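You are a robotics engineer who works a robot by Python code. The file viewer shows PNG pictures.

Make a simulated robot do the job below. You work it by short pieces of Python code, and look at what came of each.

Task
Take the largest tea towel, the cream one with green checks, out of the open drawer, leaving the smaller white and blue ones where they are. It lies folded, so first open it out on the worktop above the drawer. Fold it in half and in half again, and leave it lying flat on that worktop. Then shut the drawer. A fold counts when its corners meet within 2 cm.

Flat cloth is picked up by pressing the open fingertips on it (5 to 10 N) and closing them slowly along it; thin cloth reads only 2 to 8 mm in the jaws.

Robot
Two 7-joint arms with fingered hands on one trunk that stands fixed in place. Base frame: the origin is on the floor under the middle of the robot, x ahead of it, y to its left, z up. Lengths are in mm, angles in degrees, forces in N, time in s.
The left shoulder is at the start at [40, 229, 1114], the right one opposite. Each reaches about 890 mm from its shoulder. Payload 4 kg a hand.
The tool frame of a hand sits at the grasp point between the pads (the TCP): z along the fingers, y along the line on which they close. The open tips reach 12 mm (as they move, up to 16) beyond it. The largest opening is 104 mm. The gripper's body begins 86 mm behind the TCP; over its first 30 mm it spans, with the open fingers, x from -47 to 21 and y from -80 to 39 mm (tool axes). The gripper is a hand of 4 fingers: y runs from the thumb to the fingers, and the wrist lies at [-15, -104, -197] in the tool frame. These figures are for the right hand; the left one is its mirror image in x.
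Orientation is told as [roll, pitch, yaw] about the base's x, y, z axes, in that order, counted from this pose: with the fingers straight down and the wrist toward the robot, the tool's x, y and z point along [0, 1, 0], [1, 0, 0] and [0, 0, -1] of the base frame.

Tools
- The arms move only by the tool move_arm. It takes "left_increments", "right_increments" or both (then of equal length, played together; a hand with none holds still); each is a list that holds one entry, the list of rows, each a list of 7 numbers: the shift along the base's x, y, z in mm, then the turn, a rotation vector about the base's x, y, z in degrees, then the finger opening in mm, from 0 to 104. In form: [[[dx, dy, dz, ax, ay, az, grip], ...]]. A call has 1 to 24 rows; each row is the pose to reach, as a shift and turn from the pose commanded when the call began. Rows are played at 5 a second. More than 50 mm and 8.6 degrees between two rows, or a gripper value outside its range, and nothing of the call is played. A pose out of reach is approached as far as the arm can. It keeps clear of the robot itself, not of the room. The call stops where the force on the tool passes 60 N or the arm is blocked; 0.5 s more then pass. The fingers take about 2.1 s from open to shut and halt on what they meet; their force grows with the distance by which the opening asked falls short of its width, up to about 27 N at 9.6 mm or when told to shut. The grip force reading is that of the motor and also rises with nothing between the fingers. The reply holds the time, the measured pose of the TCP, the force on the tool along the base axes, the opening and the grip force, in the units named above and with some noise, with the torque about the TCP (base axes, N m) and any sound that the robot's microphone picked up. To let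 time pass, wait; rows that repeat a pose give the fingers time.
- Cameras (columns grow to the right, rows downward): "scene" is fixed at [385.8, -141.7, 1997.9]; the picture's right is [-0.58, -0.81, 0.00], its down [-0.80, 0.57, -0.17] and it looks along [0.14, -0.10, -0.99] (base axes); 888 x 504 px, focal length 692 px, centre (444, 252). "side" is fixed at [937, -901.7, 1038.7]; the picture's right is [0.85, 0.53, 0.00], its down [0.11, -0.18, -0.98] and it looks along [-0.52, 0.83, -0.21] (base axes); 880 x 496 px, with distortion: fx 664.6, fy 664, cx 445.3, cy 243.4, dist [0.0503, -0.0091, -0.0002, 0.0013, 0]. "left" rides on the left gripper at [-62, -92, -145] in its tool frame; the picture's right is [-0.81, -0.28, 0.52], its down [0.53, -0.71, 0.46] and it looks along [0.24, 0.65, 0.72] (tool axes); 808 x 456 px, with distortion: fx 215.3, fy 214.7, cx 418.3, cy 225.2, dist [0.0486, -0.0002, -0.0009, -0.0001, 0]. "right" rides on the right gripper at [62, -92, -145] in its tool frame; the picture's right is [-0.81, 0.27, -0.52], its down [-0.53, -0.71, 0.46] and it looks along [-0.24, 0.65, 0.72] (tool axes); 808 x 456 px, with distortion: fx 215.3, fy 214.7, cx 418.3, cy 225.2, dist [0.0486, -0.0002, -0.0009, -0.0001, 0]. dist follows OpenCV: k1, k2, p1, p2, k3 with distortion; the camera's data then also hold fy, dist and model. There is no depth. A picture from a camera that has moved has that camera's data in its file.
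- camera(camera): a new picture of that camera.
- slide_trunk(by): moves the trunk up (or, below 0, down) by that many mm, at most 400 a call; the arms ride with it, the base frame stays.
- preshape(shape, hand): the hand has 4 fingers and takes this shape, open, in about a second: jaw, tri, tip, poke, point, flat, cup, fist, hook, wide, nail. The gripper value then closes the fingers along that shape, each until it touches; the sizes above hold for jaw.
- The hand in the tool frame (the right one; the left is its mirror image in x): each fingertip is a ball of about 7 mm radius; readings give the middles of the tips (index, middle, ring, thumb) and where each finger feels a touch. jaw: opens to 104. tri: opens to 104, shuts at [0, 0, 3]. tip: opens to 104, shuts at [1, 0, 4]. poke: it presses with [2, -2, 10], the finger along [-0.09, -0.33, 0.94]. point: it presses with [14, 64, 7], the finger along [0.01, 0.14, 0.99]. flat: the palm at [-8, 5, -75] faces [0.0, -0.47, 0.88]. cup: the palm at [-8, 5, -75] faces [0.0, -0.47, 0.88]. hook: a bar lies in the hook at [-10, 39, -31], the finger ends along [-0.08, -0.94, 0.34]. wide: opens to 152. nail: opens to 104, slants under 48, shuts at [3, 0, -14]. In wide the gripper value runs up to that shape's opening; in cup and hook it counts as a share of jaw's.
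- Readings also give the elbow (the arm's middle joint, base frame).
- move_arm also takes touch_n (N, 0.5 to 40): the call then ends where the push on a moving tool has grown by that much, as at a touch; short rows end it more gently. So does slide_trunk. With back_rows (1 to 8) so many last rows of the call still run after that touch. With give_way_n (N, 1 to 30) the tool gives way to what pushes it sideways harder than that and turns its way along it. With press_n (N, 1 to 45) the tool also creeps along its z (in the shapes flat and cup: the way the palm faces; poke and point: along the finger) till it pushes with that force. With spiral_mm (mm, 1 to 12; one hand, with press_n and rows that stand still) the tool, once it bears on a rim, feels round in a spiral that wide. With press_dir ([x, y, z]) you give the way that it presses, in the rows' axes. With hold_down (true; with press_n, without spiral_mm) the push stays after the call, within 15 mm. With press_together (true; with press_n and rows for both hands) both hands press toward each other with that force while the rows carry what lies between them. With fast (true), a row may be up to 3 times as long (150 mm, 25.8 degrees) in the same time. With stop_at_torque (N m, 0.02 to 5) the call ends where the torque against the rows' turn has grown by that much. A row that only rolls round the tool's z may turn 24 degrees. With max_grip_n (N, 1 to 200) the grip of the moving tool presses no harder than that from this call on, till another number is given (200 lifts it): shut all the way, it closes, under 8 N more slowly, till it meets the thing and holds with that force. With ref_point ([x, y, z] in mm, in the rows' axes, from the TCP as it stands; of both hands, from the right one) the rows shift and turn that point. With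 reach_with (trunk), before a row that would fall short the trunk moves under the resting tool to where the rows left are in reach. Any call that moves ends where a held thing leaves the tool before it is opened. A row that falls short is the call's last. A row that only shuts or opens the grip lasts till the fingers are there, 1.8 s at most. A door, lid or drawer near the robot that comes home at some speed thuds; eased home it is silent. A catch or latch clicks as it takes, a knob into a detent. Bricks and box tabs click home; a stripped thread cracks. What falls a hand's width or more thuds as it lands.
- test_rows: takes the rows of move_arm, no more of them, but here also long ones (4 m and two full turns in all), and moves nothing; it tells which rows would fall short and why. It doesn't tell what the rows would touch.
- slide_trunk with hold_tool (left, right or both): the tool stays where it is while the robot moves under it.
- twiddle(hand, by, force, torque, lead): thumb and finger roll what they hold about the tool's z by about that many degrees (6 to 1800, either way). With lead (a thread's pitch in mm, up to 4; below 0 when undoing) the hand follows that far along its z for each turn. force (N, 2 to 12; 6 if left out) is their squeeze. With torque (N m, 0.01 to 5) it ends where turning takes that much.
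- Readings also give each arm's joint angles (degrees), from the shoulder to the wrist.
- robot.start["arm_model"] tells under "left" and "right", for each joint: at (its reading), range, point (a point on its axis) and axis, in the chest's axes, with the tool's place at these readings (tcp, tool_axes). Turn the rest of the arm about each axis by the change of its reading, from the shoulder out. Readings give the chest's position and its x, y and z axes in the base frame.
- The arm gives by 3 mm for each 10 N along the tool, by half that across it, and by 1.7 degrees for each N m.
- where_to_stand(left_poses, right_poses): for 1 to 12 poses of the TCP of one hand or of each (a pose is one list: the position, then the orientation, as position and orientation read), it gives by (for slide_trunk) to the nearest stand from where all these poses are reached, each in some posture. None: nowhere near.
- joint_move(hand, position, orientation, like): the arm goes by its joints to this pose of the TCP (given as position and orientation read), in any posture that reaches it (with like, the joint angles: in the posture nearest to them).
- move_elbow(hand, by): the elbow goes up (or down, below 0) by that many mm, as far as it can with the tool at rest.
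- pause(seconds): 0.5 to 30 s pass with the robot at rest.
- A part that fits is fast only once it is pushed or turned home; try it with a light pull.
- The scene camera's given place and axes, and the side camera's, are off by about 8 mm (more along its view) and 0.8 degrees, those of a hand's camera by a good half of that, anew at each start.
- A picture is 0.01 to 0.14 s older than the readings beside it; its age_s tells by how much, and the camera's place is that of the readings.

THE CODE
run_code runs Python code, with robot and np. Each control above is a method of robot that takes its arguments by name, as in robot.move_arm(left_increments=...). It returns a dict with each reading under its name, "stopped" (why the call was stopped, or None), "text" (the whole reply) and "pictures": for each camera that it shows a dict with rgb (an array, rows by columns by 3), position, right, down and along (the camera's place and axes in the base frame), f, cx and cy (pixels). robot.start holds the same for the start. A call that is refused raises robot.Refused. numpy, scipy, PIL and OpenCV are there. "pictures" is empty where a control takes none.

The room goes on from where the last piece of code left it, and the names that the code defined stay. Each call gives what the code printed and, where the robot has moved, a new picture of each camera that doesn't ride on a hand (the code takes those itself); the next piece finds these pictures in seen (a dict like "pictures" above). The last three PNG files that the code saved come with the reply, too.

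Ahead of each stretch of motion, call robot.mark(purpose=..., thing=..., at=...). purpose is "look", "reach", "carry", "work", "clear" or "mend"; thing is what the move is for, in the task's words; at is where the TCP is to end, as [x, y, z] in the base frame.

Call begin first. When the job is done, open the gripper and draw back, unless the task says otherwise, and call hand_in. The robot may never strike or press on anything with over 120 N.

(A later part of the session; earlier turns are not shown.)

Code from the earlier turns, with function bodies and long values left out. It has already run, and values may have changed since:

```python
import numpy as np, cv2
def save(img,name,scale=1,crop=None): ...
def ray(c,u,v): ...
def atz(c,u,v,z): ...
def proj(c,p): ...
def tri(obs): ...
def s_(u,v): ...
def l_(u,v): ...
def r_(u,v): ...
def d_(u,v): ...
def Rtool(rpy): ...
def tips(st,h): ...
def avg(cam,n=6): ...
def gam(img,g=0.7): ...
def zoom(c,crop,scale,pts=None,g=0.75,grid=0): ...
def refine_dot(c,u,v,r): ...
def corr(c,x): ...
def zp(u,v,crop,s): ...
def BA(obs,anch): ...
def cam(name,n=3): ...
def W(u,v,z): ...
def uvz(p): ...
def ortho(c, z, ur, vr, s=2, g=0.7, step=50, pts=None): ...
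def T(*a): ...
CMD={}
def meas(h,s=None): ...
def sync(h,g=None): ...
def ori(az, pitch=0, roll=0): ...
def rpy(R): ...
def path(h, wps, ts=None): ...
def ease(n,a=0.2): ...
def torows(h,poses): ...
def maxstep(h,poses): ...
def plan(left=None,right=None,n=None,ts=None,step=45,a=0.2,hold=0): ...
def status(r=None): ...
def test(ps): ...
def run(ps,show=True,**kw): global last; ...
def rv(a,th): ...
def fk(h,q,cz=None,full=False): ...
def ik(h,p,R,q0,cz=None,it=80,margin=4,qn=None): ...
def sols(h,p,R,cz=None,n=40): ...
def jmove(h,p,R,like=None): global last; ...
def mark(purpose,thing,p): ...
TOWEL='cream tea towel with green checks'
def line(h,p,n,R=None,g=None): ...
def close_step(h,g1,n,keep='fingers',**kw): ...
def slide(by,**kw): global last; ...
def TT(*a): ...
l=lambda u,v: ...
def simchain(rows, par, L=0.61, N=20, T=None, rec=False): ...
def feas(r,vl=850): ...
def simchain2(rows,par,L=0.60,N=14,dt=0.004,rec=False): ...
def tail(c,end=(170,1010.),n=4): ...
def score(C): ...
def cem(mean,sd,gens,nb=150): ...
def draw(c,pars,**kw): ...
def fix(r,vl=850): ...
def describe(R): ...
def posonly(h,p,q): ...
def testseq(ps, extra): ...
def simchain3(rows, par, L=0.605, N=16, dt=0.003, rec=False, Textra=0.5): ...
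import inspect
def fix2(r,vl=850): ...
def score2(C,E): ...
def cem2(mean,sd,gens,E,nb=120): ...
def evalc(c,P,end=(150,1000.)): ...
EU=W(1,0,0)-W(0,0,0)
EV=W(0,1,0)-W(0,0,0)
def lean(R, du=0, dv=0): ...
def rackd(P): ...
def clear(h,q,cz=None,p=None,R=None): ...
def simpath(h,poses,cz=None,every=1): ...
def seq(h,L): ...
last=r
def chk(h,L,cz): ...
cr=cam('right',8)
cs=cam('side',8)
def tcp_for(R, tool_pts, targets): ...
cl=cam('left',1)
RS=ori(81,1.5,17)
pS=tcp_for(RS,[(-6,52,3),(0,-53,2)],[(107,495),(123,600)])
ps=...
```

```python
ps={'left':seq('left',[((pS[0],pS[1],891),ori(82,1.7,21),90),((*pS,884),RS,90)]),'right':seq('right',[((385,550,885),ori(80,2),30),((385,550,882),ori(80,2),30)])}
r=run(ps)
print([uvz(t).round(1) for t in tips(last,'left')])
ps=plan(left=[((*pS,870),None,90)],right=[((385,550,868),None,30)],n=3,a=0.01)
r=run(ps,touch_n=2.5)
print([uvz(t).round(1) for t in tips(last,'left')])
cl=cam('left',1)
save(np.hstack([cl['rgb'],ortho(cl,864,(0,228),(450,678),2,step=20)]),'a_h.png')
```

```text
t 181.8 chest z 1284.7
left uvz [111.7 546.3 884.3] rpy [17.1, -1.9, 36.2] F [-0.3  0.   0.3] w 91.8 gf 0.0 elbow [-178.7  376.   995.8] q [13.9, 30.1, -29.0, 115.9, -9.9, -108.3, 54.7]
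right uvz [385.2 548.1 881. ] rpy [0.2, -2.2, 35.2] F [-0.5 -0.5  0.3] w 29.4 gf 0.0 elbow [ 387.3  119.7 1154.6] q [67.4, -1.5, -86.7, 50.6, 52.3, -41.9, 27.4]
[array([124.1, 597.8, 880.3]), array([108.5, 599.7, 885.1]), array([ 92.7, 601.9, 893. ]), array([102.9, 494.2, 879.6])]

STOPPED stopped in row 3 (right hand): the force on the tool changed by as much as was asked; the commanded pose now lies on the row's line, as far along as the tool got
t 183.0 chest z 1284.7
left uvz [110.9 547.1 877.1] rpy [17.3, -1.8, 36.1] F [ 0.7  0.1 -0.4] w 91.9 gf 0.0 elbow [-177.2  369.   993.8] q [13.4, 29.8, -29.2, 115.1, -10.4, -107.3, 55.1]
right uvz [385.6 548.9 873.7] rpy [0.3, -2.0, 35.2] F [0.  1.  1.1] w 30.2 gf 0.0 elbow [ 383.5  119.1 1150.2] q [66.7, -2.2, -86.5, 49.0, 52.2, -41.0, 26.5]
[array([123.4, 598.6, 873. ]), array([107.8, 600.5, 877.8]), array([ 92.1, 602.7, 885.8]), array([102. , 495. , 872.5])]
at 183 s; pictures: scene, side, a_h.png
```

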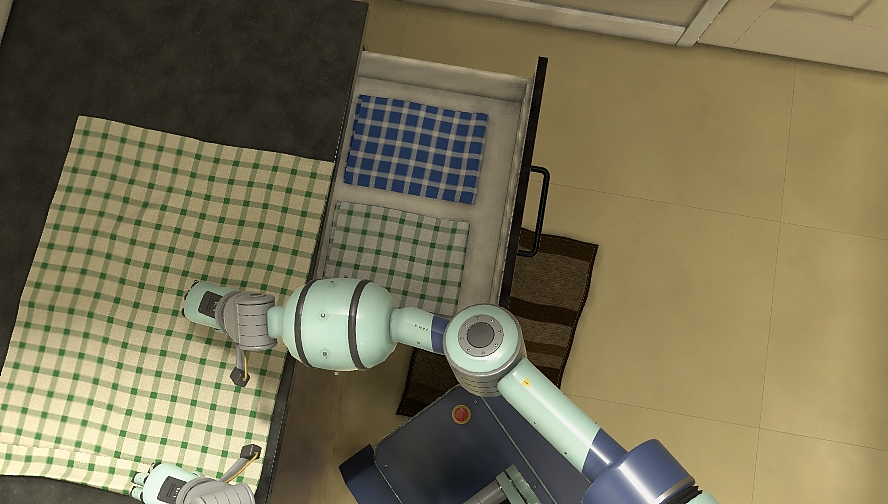

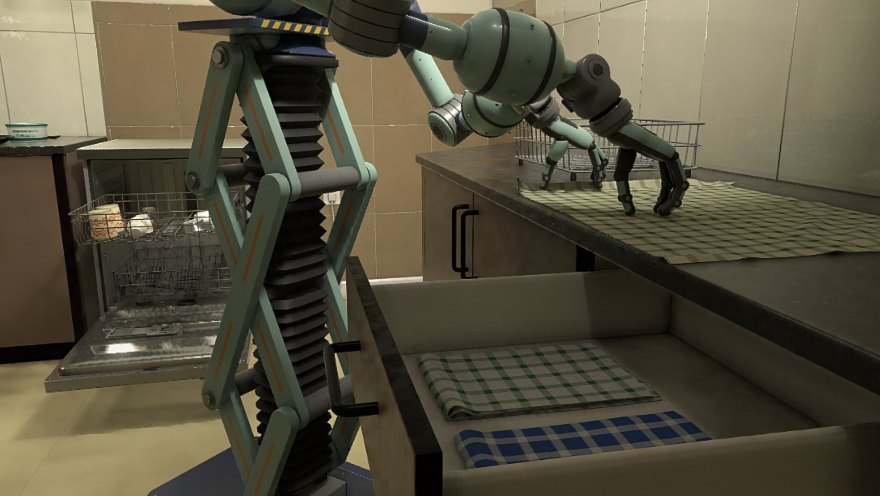

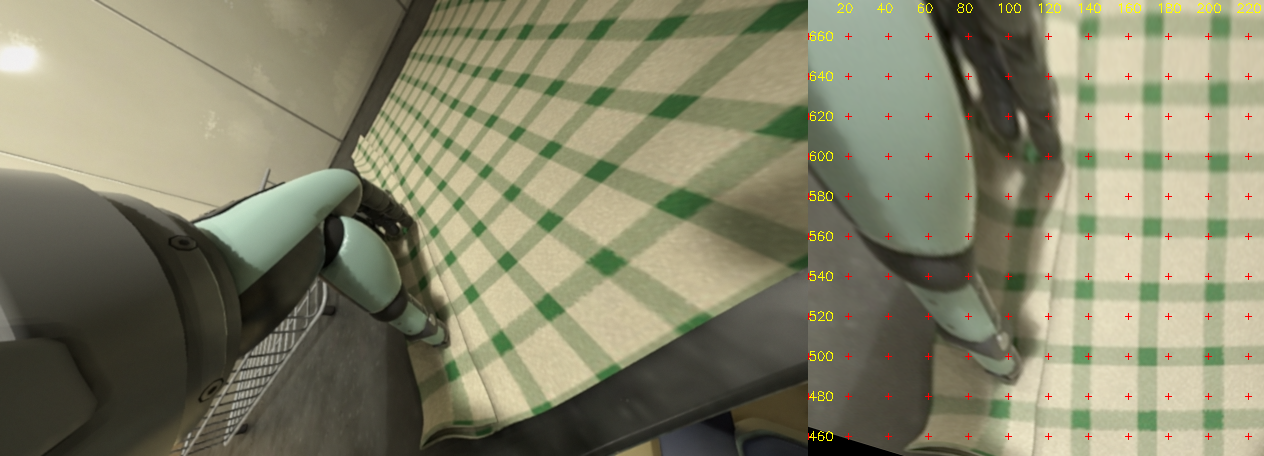

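```python
pl=uvz(CMD['left'][0])
ps=plan(left=[((pl[0]-42,pl[1]-2,pl[2]),None,90)],n=5)
ps['left']=[tuple(CMD['left'])]*3+ps['left'];ps['right']=[tuple(CMD['right'])]*8
mark('work',TOWEL,(pl[0]-42,pl[1],pl[2]))
r=run(ps,press_n=3,press_dir=[0,0,-1])
cl=cam('left',1)
save(np.hstack([cl['rgb'],ortho(cl,864,(0,228),(450,678),2,step=20)]),'a_h.png')
```

```text
t 185.1 chest z 1284.7
left uvz [ 69.1 544.5 873.7] rpy [17.0, -1.9, 36.2] F [ 0.4 -0.1  1.9] w 87.9 gf 0.1 elbow [-218.4  364.  1000.8] q [6.7, 34.5, -25.3, 120.2, -8.4, -105.3, 56.0]
right uvz [385.  548.2 872.9] rpy [0.3, -2.0, 35.2] F [-0.1  0.4  2.4] w 32.0 gf 0.0 elbow [ 383.7  121.  1148.1] q [66.5, -2.2, -86.5, 49.1, 52.1, -41.1, 26.7]
at 185 s; pictures: scene, side, a_h.png
```

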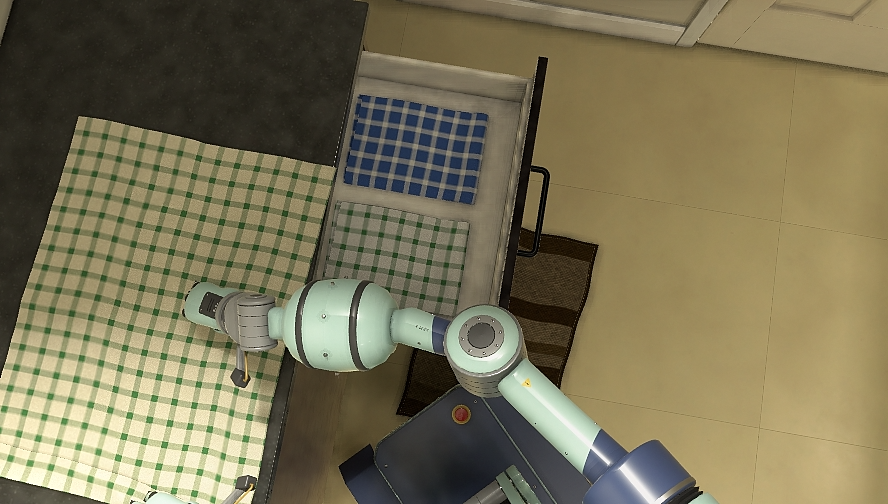

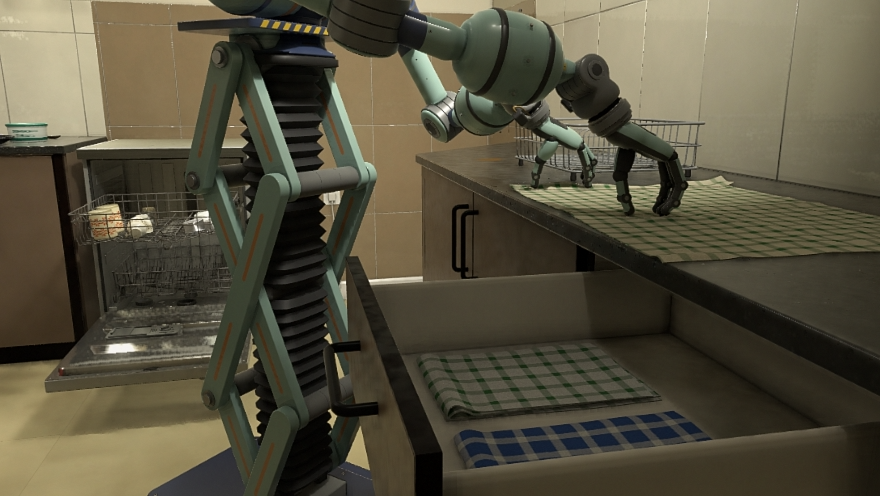

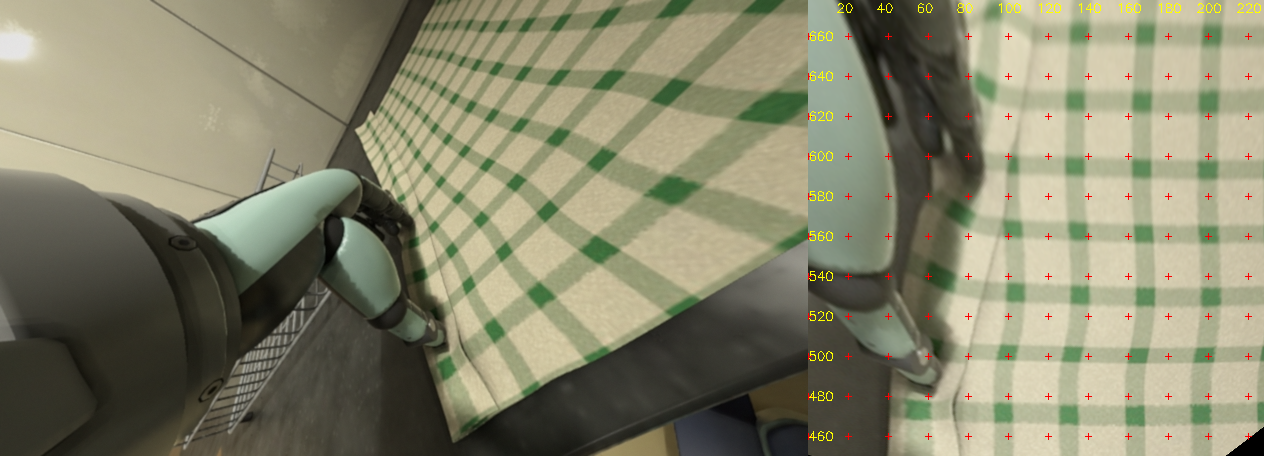

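```python
pl=uvz(CMD['left'][0]);CMD['left'][2]=88;CMD['right'][2]=32
ps={'left':seq('left',[((pl[0]-d,pl[1],pl[2]),RS,88) for d in (6,13,20)]),'right':[tuple(CMD['right'])]*3}
r=run(ps,press_n=3,press_dir=[0,0,-1])
pl=uvz(CMD['left'][0])
ps={'left':seq('left',[((pl[0]-6,pl[1],pl[2]+5),RS,88),((pl[0]-12,pl[1],pl[2]+16),RS,88),((pl[0]-8,pl[1]+6,pl[2]+36),ori(79,3,13),88),((pl[0]+10,pl[1]+20,pl[2]+58),ori(76,4,9),88),((pl[0]+25,pl[1]+35,pl[2]+70),ori(74,4,8),88)])}
r=run(ps)
cl=cam('left',1);cs=cam('side',1)
save(np.hstack([cl['rgb'],ortho(cl,864,(-30,198),(450,906),1,step=50)]),'a_h.png');save(zoom(cs,(490,120,760,220),5),'a_s.png')
```

```text
t 186.2 chest z 1284.7
left uvz [ 50.2 544.7 873.6] rpy [16.9, -1.4, 35.6] F [ 1.4 -0.9  2.7] w 86.6 gf 2.3 elbow [-241.7  361.  1004.6] q [3.3, 36.9, -22.7, 122.6, -6.5, -104.0, 56.0]
right uvz [384.9 548.5 873.2] rpy [0.3, -2.0, 35.2] F [0.  1.4 2.9] w 32.8 gf 0.1 elbow [ 380.8  121.4 1150.5] q [66.6, -2.3, -86.5, 48.9, 52.2, -41.0, 26.5]

STOPPED stopped in row 3 (left hand): the held thing left the tool; the commanded pose is now the measured one
t 187.4 chest z 1284.7
left uvz [ 42.4 544.8 880.7] rpy [17.1, -1.3, 35.6] F [-0.4  0.5 -0.2] w 86.7 gf 0.1 elbow [-248.6  362.  1008.7] q [2.3, 37.9, -21.3, 124.3, -5.7, -104.6, 55.4]
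right uvz [384.3 548.7 875.4] rpy [0.3, -2.0, 35.2] F [-0.5 -0.2  1.1] w 31.0 gf 0.1 elbow [ 383.6  118.2 1149.9] q [66.6, -2.3, -86.4, 49.0, 52.1, -41.2, 26.6]
at 188 s; pictures: scene, side, a_h.png, a_s.png
```

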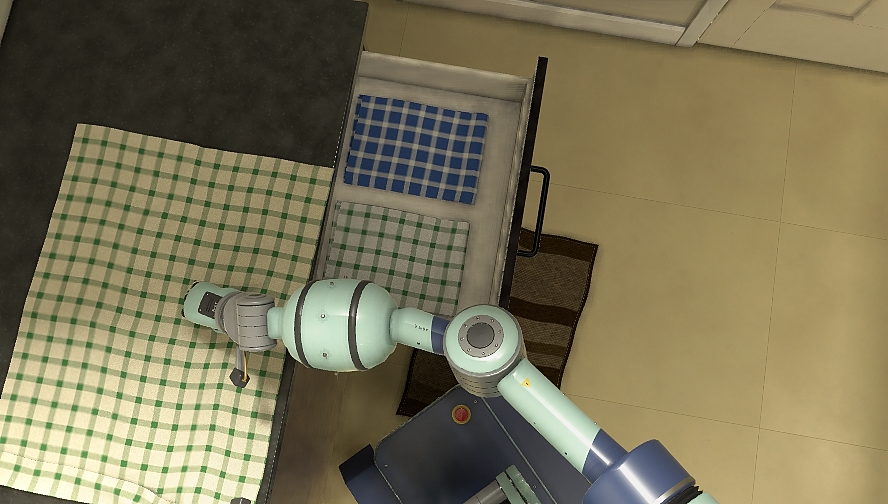

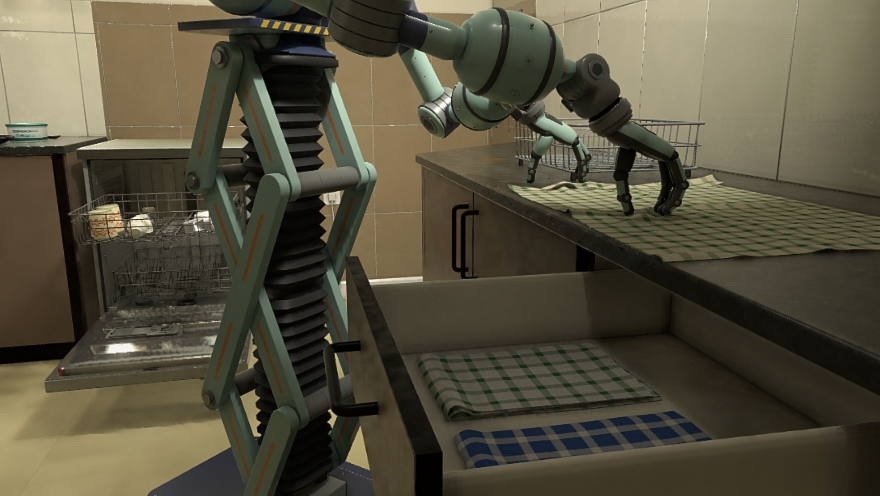

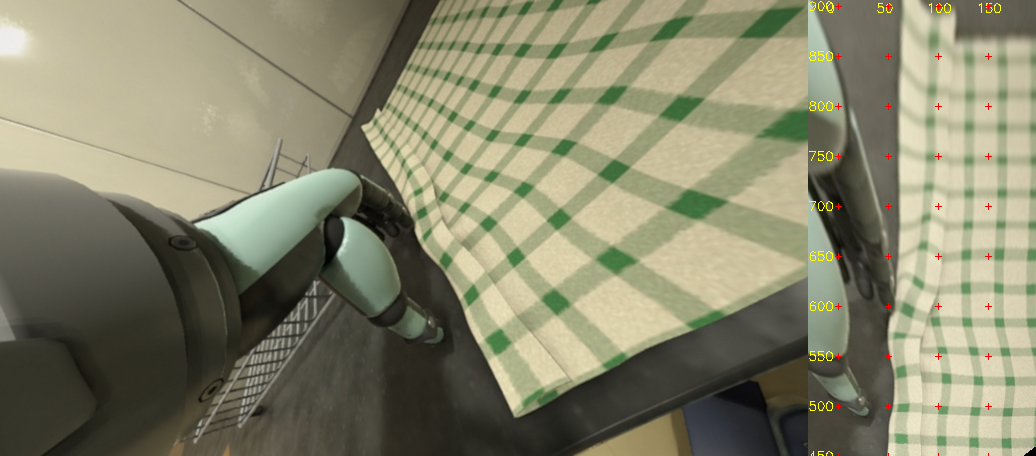

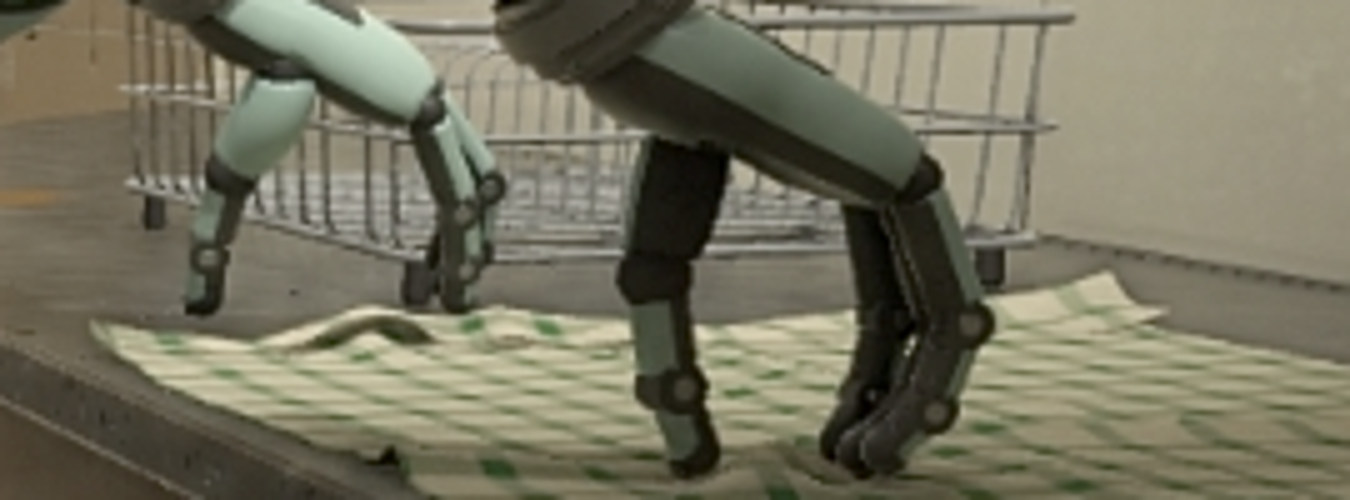

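```python
RP=ori(80,18,22);TH_=np.array([0.8,-53,3.8])
def thumb_pose(u,v,z,R=None,g=88):
    R=RP if R is None else R
    return (W(u,v,z)-R@TH_,R,g)
pre=thumb_pose(122,563,886)
print(uvz(pre[0]))
ps=plan(left=[((60,562,918),ori(81,8,19),88),(tuple(uvz(pre[0])+[-15,0,10]),RP,88),(tuple(uvz(pre[0])),RP,88)],n=6)
test(ps)
simpath('left',ps['left'][-1:]+[thumb_pose(45,v,871) for v in (563,450,600,700,800,900)])
mark('mend',TOWEL,uvz(pre[0]))
r=run(ps)
print([uvz(t).round(1) for t in tips(last,'left')]);print(last['left_fingertips'])
cl=cam('left',1);cs=cam('side',1)
save(np.hstack([cl['rgb'],ortho(cl,864,(0,228),(430,658),2,step=20)]),'a_h.png');save(zoom(cs,(490,120,760,220),5),'a_s.png')
```

```text
[138.7 610.1 904.2]
6 rows: every row is in reach
left fingertips at the last pose, as now bent (base frame): [[575.0, 356.0, 913.0], [566.0, 369.0, 920.0], [557.0, 380.0, 930.0], [485.0, 313.0, 887.0]]
0 [139. 610. 904.] 0.0 [ 19.  32. -36. 109. -21. -98.  53.] ('bulb', 117) ('h5', 60) {'elbow': 158, 'fore1': 148, 'bulb': 117, 'wrist': 207} [-163.  398. 1009.]
1 [ 62. 610. 889.] 0.2 [  8.  42. -30. 117. -18. -94.  57.] ('h5', 63) ('h5', 45) {'elbow': 167, 'fore1': 152, 'bulb': 104, 'wrist': 155} [-243.  392. 1026.]
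2 [ 62. 497. 889.] 0.0 [   2.   37.  -40.  129.  -30. -107.   59.] ('h5', 115) ('h5', 45) {'elbow': 203, 'fore1': 217, 'bulb': 190, 'wrist': 253} [-242.  352.  999.]
3 [ 62. 647. 889.] 0.0 [ 10.  44. -29. 112. -14. -90.  56.] ('h5', 63) ('h5', 45) {'elbow': 156, 'fore1': 133, 'bulb': 77, 'wrist': 126} [-239.  404. 1034.]
4 [ 62. 747. 889.] 0.0 [ 19.  44. -27.  94.  -9. -77.  52.] ('bulb', 12) ('h5', 45) {'elbow': 134, 'fore1': 87, 'bulb': 12, 'wrist': 73} [-213.  433. 1051.]
5 [ 62. 847. 889.] 0.0 [ 32.  41. -28.  70.  -6. -62.  45.] ('bulb', -17) ('h5', 45) {'elbow': 116, 'fore1': 53, 'bulb': -17, 'wrist': 70} [-164.  462. 1072.]
6 [ 62. 947. 889.] 0.3 [ 58.  30. -33.  19.  -8. -34.  39.] ('bulb', 23) ('h5', 45) {'elbow': 140, 'fore1': 75, 'bulb': 23, 'wrist': 70} [ -46.  496. 1143.]
t 189.2 chest z 1284.2
left uvz [138.7 608.8 904.9] rpy [22.8, -16.9, 28.5] F [-0.1 -0.5 -0.4] w 86.7 gf 0.0 elbow [-165.6  394.3 1006.6] q [18.5, 31.8, -34.8, 109.5, -21.7, -97.6, 52.7]
right uvz [384.5 548.2 875.3] rpy [0.4, -2.1, 35.2] F [ 0.1 -0.1  0.4] w 31.6 gf 0.1 elbow [ 384.7  119.8 1151.9] q [66.7, -2.0, -86.5, 49.5, 51.9, -41.3, 26.9]
[array([157. , 657.1, 913.3]), array([141.4, 659.1, 920.8]), array([127. , 660.6, 929.5]), array([123.8, 562.2, 887.1])]
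[[-6.1, 51.7, 5.0], [11.3, 51.4, 3.7], [27.9, 51.4, 0.8], [-0.3, -52.0, 2.9]]
at 189 s; pictures: scene, side, a_h.png, a_s.png
```

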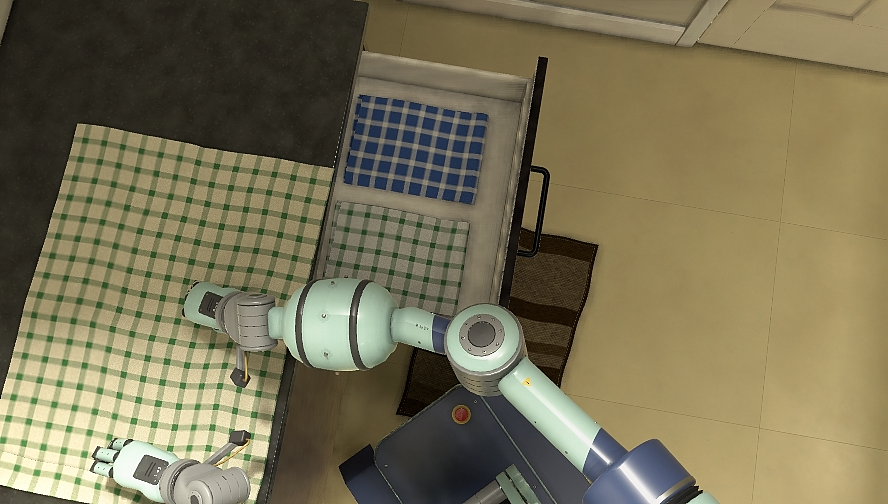

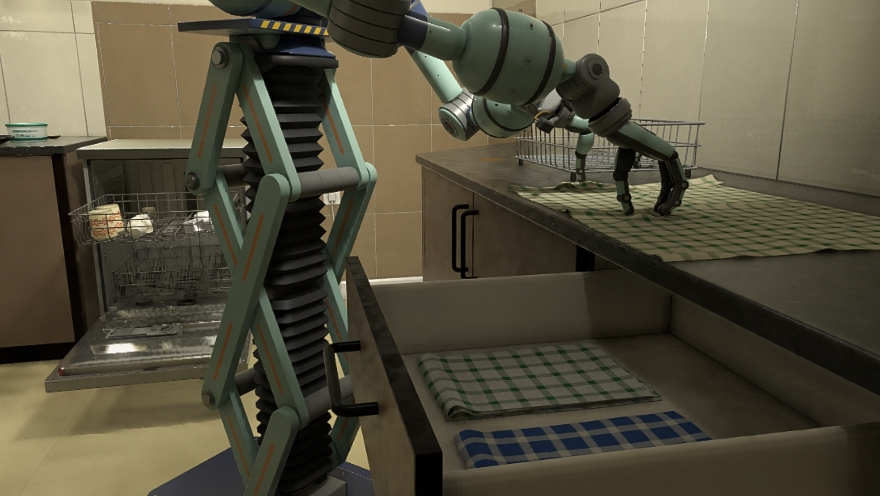

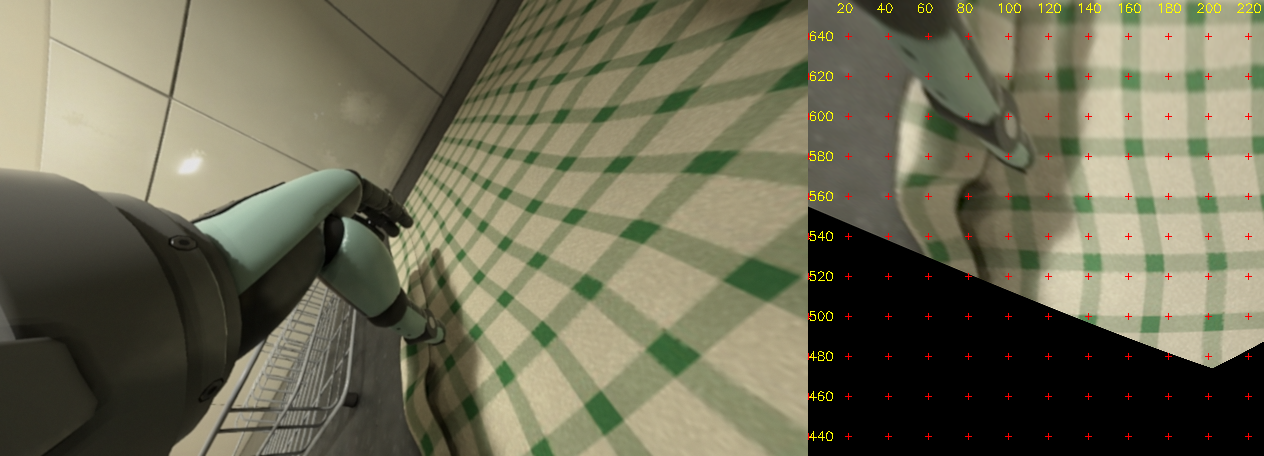

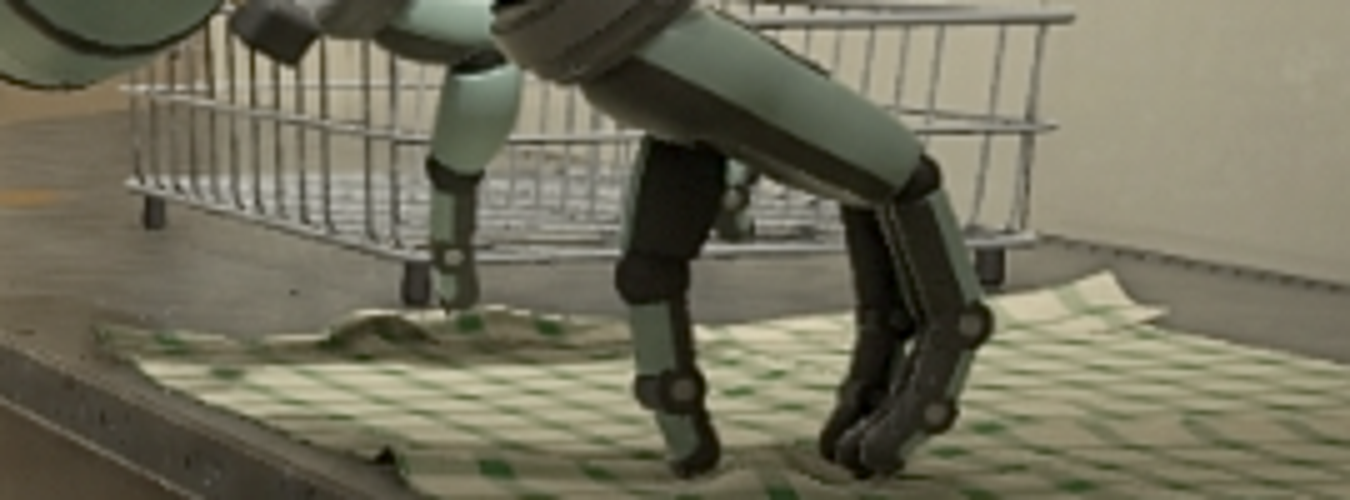

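```python
cl=cam('left',6);cs=cam('side',10)
tp=tips(last,'left')[3]
save(zoom(cl,(370,280,520,456),6,g=.55,pts=[tp]),'a_h.png');save(zoom(cs,(535,165,615,205),16,g=.55,pts=[tp]),'a_s.png')
print(TT((cs,*zp(375,316,(490,120),5)),(cl,415,385)))
```

```text
(array([ 77.9, 552.4, 874.7]), [4.5, 4.5])
at 189 s; pictures: a_h.png, a_s.png
```

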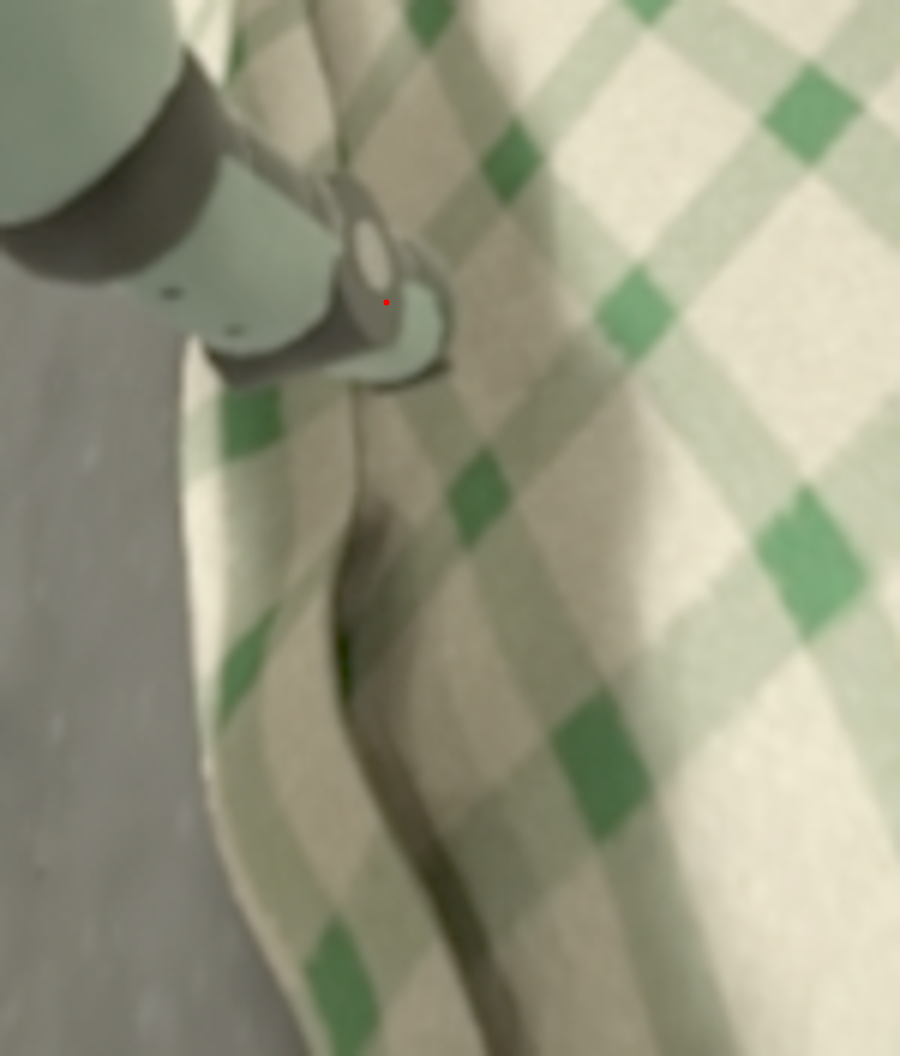

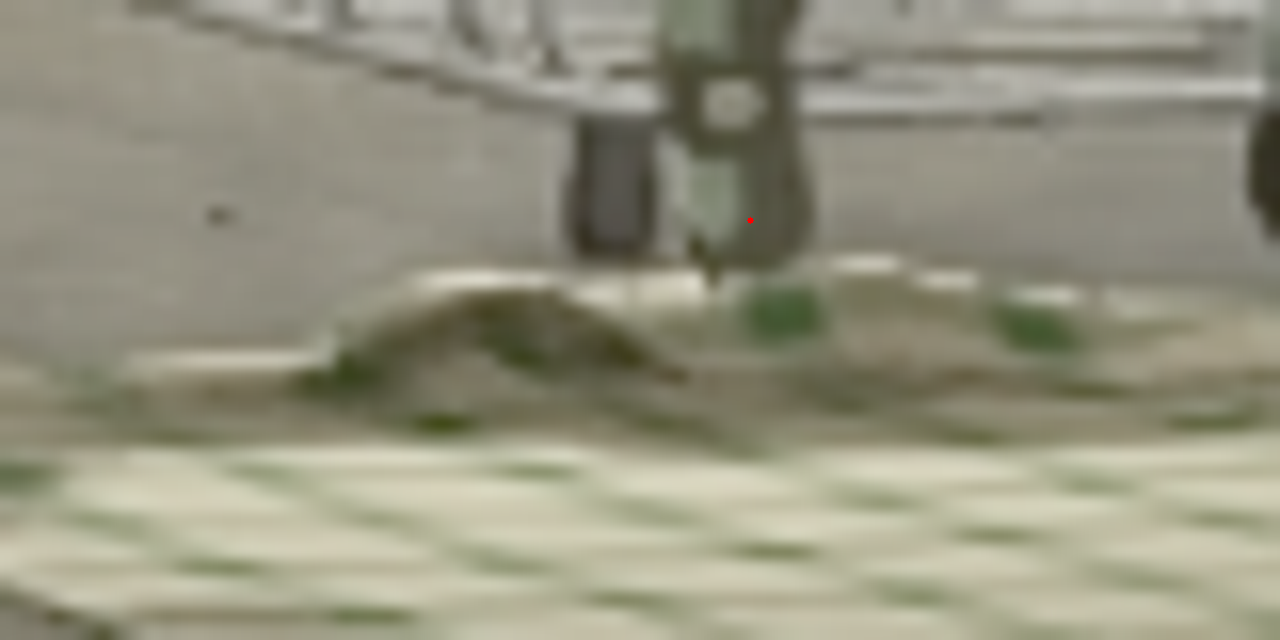

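```python
for lp in [(333,620),(338,690),(365,770),(400,840)]:
    print(lp,TT((cs,*zp(520,288,(535,165),16)),(cl,*zp(*lp,(370,280),6))))
# elbow-up variant
def elbow_up(h,q,dz):
    q=np.array(q,float);p,R,pts,_=fk(h,q,None,True);z0=pts[3][2]
    for i in range(200):
        pp,RR,pts,axs=fk(h,q,None,True)
        if (pts[3][2]-z0)*np.sign(dz)>=abs(dz): break
        J=np.vstack([np.cross(axs,pp-pts).T,200*axs.T]);n=np.linalg.svd(J)[2][-1]
        s=np.sign(fk(h,q+n,None,True)[2][3][2]-pts[3][2])*np.sign(dz)
        q,e=ik(h,p,R,q+2*s*n)
    return q
q=elbow_up('left',last['left_joint angles'],150);print(q.round(0))
d=fk('left',last['left_joint angles'])[0]-meas('left')[0]
for v,R_ in [(548,RP),(450,RP),(600,RP),(700,ori(80,14,22)),(800,ori(80,14,22)),(850,ori(80,14,22)),(900,ori(80,14,22))]:
    p,R_,g=thumb_pose(45,v,871,R_);q,e=ik('left',p+d,R_,q);print(v,round(e,1),q.round(0),*clear('left',q,None,p,R_))
```

```text
(333, 620) (array([ 89.9, 549.5, 875.6]), [1.7, 1.7])
(338, 690) (array([ 86.6, 548. , 874.3]), [1.3, 1.3])
(365, 770) (array([ 88.6, 543.5, 874.1]), [4.7, 4.7])
(400, 840) (array([ 93.4, 538.4, 874.8]), [7.5, 7.5])
[  60.   49.  -92.  109.   10. -102.   92.]
548 0.1 [  56.   59.  -95.  119.    7. -100.   95.] ('h5', 63) ('h5', 45) {'elbow': 156, 'fore1': 135, 'bulb': 95, 'wrist': 167} [-207.  508. 1169.]
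450 0.2 [  83.   40. -136.  129.   25. -111.  130.] ('h5', 115) ('h5', 45) {'elbow': 204, 'fore1': 180, 'bulb': 161, 'wrist': 253} [ -82.  530. 1232.]
600 0.1 [  93.   50. -140.  112.   22.  -85.  115.] ('h5', 63) ('h5', 45) {'elbow': 243, 'fore1': 184, 'bulb': 92, 'wrist': 126} [-139.  537. 1274.]
700 0.0 [  94.   50. -139.   92.   29.  -66.  103.] ('h0', 59) ('h5', 41) {'elbow': 248, 'fore1': 185, 'bulb': 72, 'wrist': 79} [-140.  537. 1279.]
800 0.1 [  90.   45. -138.   67.   38.  -49.   92.] ('h0', 59) ('h5', 41) {'elbow': 231, 'fore1': 176, 'bulb': 68, 'wrist': 78} [-109.  536. 1261.]
850 0.0 [  85.   40. -137.   49.   47.  -39.   82.] ('h0', 59) ('h5', 41) {'elbow': 209, 'fore1': 162, 'bulb': 65, 'wrist': 78} [ -80.  530. 1236.]
900 12.8 [  74.   29. -143.   16.   84.  -26.   54.] ('bulb', 55) ('h5', 41) {'elbow': 163, 'fore1': 128, 'bulb': 55, 'wrist': 75} [ -32.  504. 1175.]
at 189 s; pictures: none, as the robot has not moved
```

```python
r=robot.move_elbow(hand='left',by=130);last=r;status()
TH_=np.array([0,-52,3.2])
pr=uvz(CMD['right'][0]);print(pr)
L=[thumb_pose(118,552,878),thumb_pose(112,548,871.5),thumb_pose(102,548,869.8),thumb_pose(90,548,869.8),thumb_pose(76,548,869.8),thumb_pose(62,548,870),thumb_pose(50,548,870)]
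ps={'left':L,'right':[(W(pr[0],pr[1],872.3),CMD['right'][1],32)]*len(L)}
mark('work',TOWEL,uvz(L[-1][0]))
r=run(ps)
print([uvz(t).round(1) for t in tips(last,'left')])
cl=cam('left',1);cs=cam('side',1)
save(np.hstack([cl['rgb'],ortho(cl,864,(0,228),(430,658),2,step=20)]),'a_h.png');save(zoom(cs,(490,120,760,220),5),'a_s.png')
```

```text
t 191.1 chest z 1285.6
left uvz [138.2 609.  904.4] rpy [22.8, -16.8, 28.4] F [-0.2 -0.1 -0.5] w 86.7 gf 0.0 elbow [-156.9  506.1 1138.4] q [53.6, 48.5, -83.9, 109.4, 6.2, -102.0, 86.9]
right uvz [384.5 548.4 875.2] rpy [0.4, -2.1, 35.2] F [-0.3 -0.1  0.9] w 31.5 gf 0.0 elbow [ 385.9  121.1 1150.7] q [66.6, -2.1, -86.5, 49.2, 51.9, -41.1, 26.8]
[384.9 548.5 873.2]
t 193.1 chest z 1285.4
left uvz [ 65.9 594.3 887.5] rpy [22.8, -16.8, 28.3] F [-0.2  0.2 -0.7] w 86.7 gf 0.0 elbow [-217.5  499.8 1150.1] q [48.5, 58.3, -86.3, 118.5, 2.6, -100.6, 92.0]
right uvz [385.  550.3 871.7] rpy [0.4, -2.0, 35.2] F [ 0.6 -0.1  1.2] w 34.1 gf 0.0 elbow [ 383.2  117.8 1151.2] q [66.5, -2.2, -86.4, 49.0, 52.0, -41.1, 26.6]
[array([ 84.4, 642.5, 895.8]), array([ 68.7, 644.6, 903.3]), array([ 54.4, 646.2, 912. ]), array([ 50.8, 547.7, 869.8])]
at 193 s; pictures: scene, side, a_h.png, a_s.png
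```

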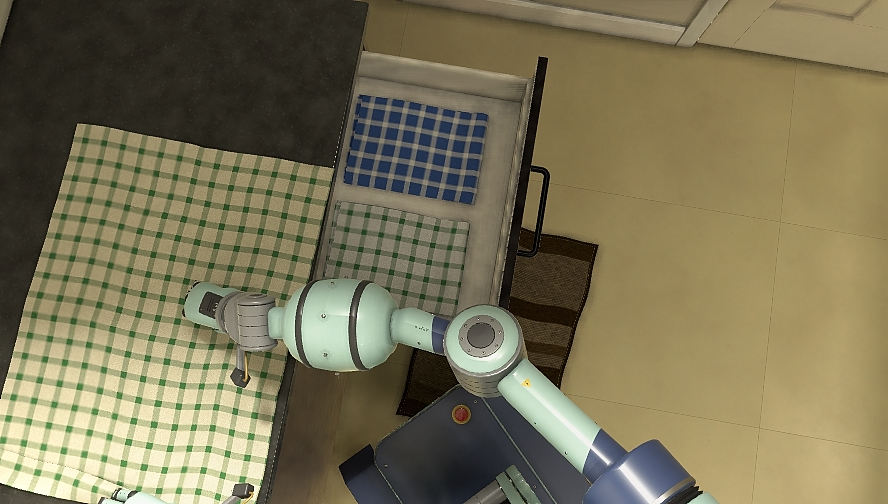

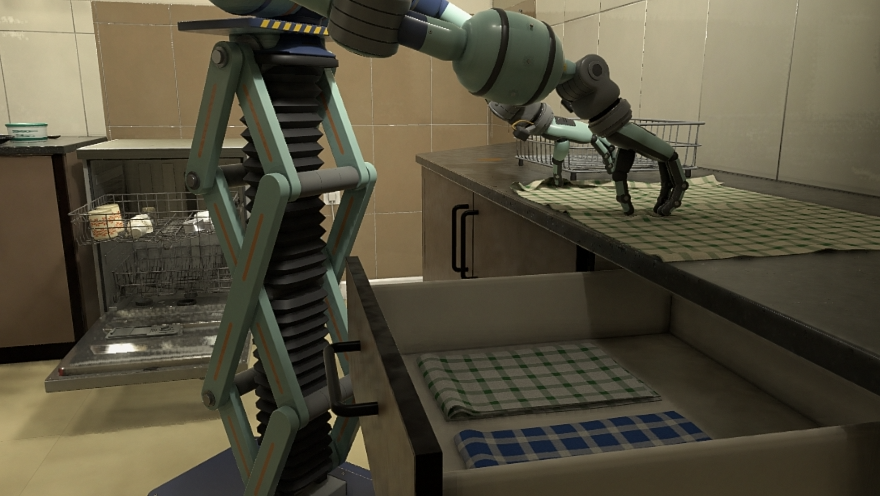

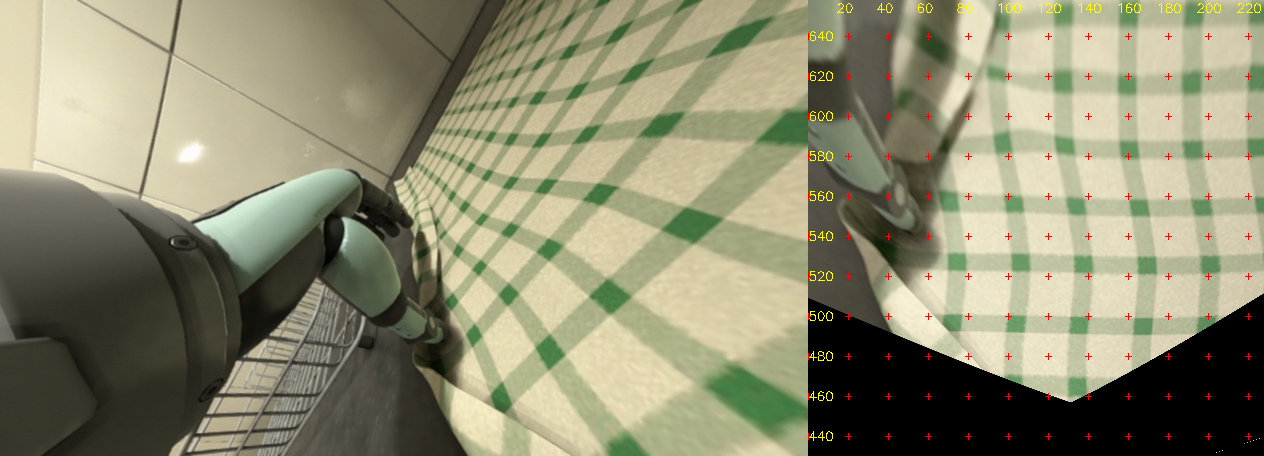

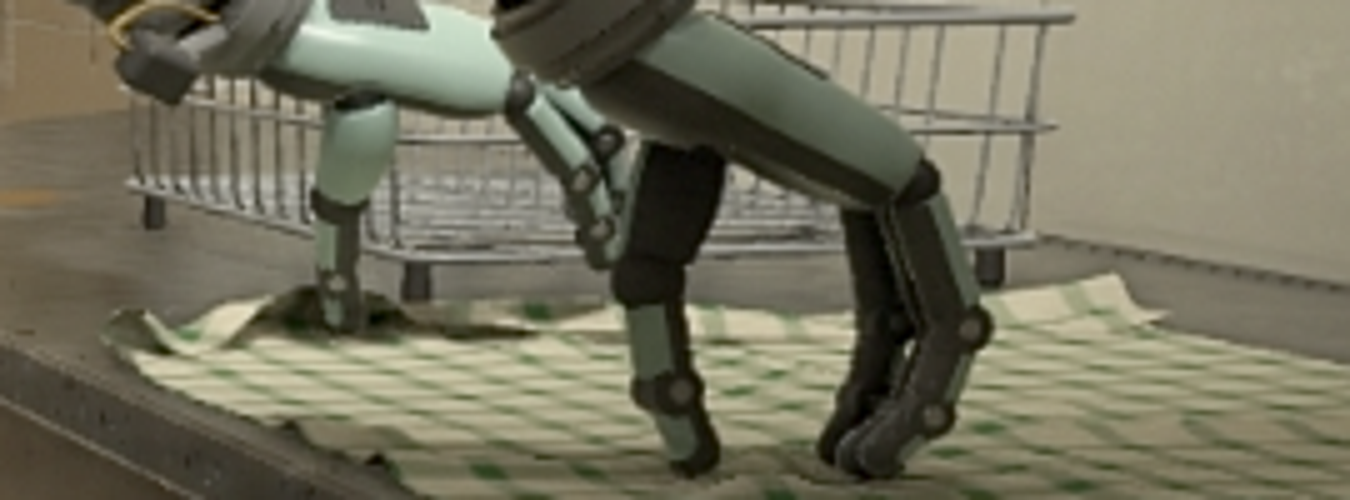

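```python
L=[thumb_pose(40,546,870),thumb_pose(35,534,870),thumb_pose(34,514,870,ori(80,18,21)),thumb_pose(35,494,870,ori(80,18,20)),thumb_pose(36,474,870,ori(80,18,19)),thumb_pose(36,456,870,ori(80,18,18)),thumb_pose(36,444,870,ori(80,18,18))]
ps={'left':L};test(ps)
r=run(ps)
print([uvz(t).round(1) for t in tips(last,'left')])
cl=cam('left',1);cs=cam('side',1)
save(np.hstack([cl['rgb'],ortho(cl,864,(-30,198),(400,628),2,step=20)]),'a_h.png');save(zoom(cs,(490,120,760,220),5),'a_s.png')
```

```text
7 rows: every row is in reach
left fingertips at the last pose, as now bent (base frame): [[427.0, 334.0, 898.0], [418.0, 347.0, 903.0], [409.0, 359.0, 912.0], [338.0, 290.0, 870.0]]
t 195.6 chest z 1283.4
left uvz [ 50.4 491.3 887.5] rpy [18.8, -17.3, 29.4] F [ 0.2 -0.2 -0.7] w 86.7 gf 0.2 elbow [-213.1  481.8 1118.1] q [42.1, 55.1, -90.1, 132.1, -4.4, -115.1, 100.3]
right uvz [384.4 549.3 873.4] rpy [0.3, -2.0, 35.2] F [-0.1  0.3  4.7] w 30.7 gf 0.0 elbow [ 384.9  119.9 1150.4] q [66.7, -2.1, -86.4, 49.3, 52.1, -41.3, 26.6]
[array([ 68.4, 539.6, 896.5]), array([ 52.3, 541.8, 902.9]), array([ 37.5, 543.5, 910.6]), array([ 36.5, 444.6, 869.3])]
at 196 s; pictures: scene, side, a_h.png, a_s.png
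```

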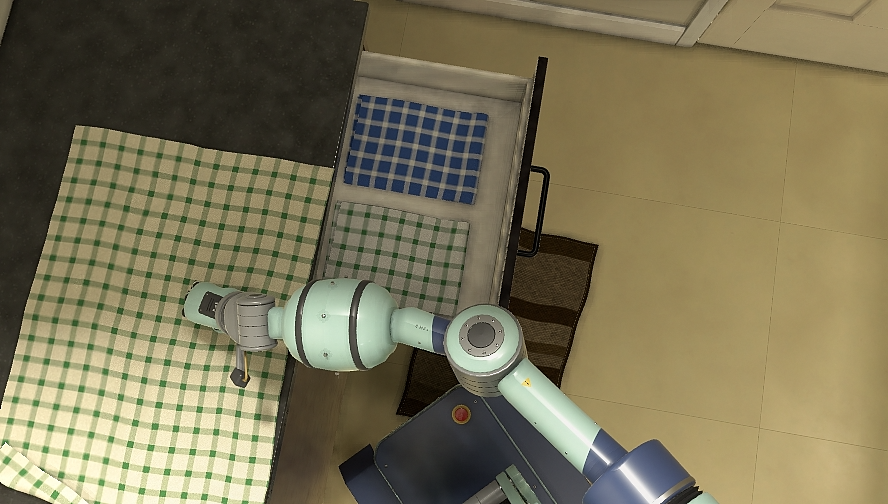

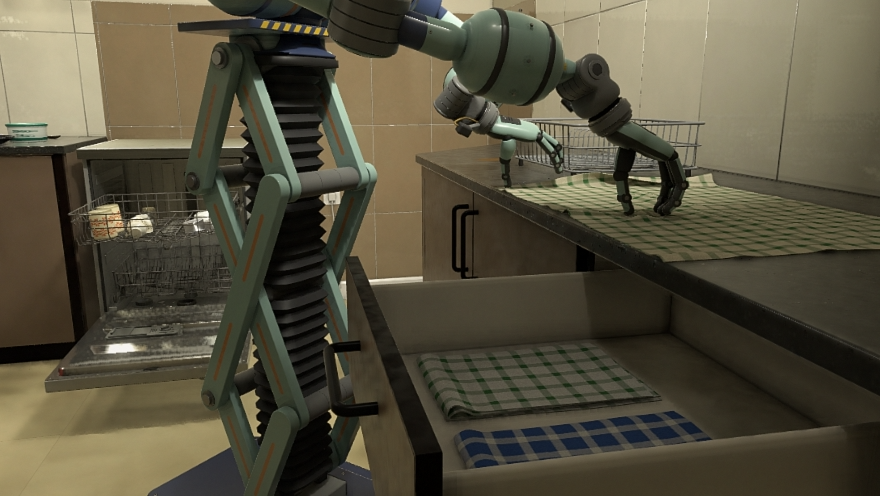

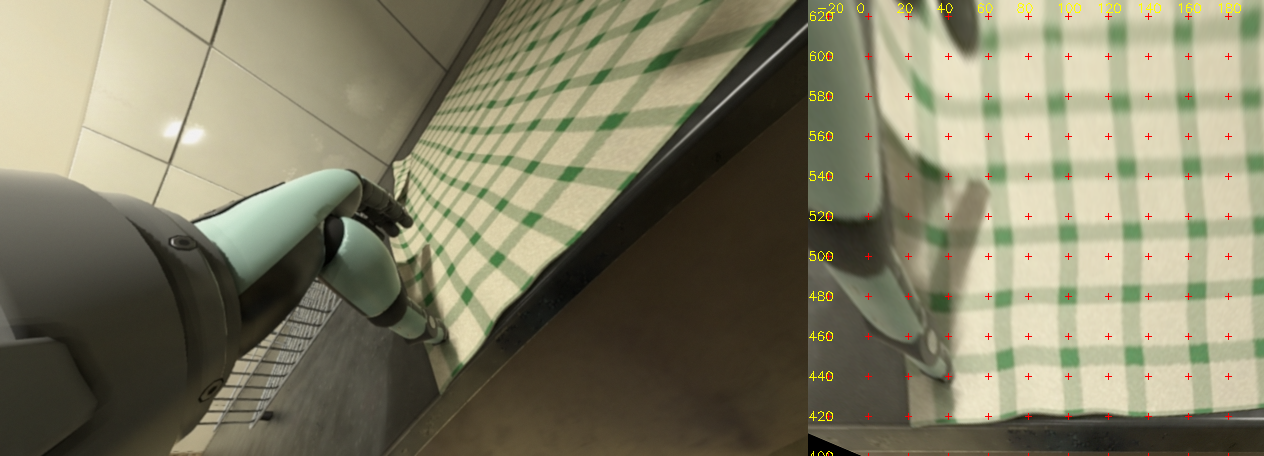

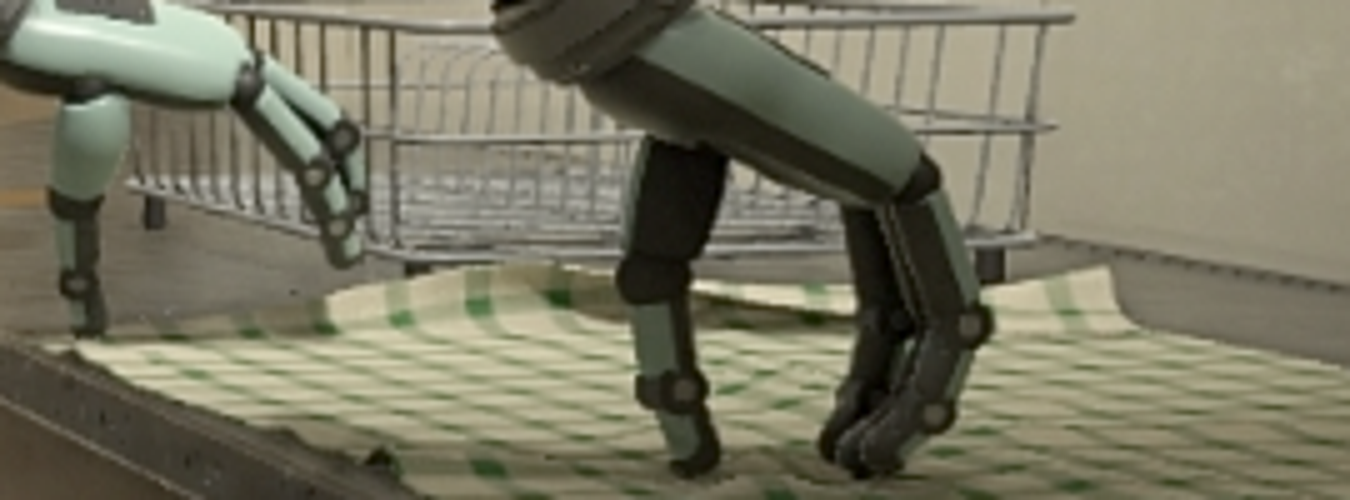

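```python
c1=cam('scene',3)
save(ortho(c1,868,(0,300),(600,950),3),'a_o.png')
RP2=ori(82,23,20)
path_=[(36,470),(36,510),(36,550),(37,585),(39,615),(41,645),(44,675),(47,705),(50,735),(53,765),(55,795),(56,820),(56,845),(56,865)]
L=[thumb_pose(u,v,871 if v<560 else 870,ori(80+2*min(1,i/3),18+5*min(1,(i+1)/4),18+2*min(1,i/3))) for i,(u,v) in enumerate(path_)]
ps={'left':L};test(ps);simpath('left',L,every=2)
```

```text
14 rows: every row is in reach
left fingertips at the last pose, as now bent (base frame): [[737.0, 617.0, 905.0], [727.0, 629.0, 911.0], [718.0, 641.0, 921.0], [649.0, 574.0, 870.0]]
0 [ 50. 516. 890.] 0.3 [  42.   57.  -87.  130.   -4. -111.   97.] ('h5', 92) ('h5', 44) {'elbow': 133, 'fore1': 146, 'bulb': 142, 'wrist': 229} [-225.  486. 1127.]
2 [ 50. 596. 892.] 0.0 [  45.   61.  -85.  121.   -2. -100.   94.] ('h5', 51) ('h5', 47) {'elbow': 147, 'fore1': 131, 'bulb': 97, 'wrist': 163} [-236.  494. 1150.]
4 [ 53. 660. 892.] 0.0 [ 48.  62. -83. 112.  -0. -91.  91.] ('h5', 54) ('h5', 47) {'elbow': 153, 'fore1': 121, 'bulb': 63, 'wrist': 113} [-236.  499. 1160.]
6 [ 58. 720. 892.] 0.0 [ 51.  61. -82. 101.   2. -81.  88.] ('bulb', 36) ('h5', 47) {'elbow': 155, 'fore1': 112, 'bulb': 36, 'wrist': 76} [-227.  503. 1165.]
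8 [ 64. 780. 892.] 0.0 [ 54.  58. -81.  89.   5. -72.  84.] ('bulb', 17) ('h5', 47) {'elbow': 152, 'fore1': 103, 'bulb': 17, 'wrist': 63} [-209.  508. 1165.]
10 [ 69. 840. 892.] 0.0 [ 56.  54. -80.  74.   7. -62.  79.] ('bulb', 12) ('h5', 47) {'elbow': 148, 'fore1': 97, 'bulb': 12, 'wrist': 68} [-181.  513. 1163.]
12 [ 70. 890. 892.] 0.0 [ 59.  49. -80.  58.   9. -52.  75.] ('bulb', 14) ('h5', 47) {'elbow': 144, 'fore1': 93, 'bulb': 14, 'wrist': 69} [-147.  515. 1160.]
13 [ 70. 910. 892.] 0.0 [ 60.  46. -80.  50.  10. -47.  72.] ('bulb', 15) ('h5', 47) {'elbow': 143, 'fore1': 92, 'bulb': 15, 'wrist': 69} [-128.  515. 1158.]
at 196 s; pictures: scene, side, a_o.png
```

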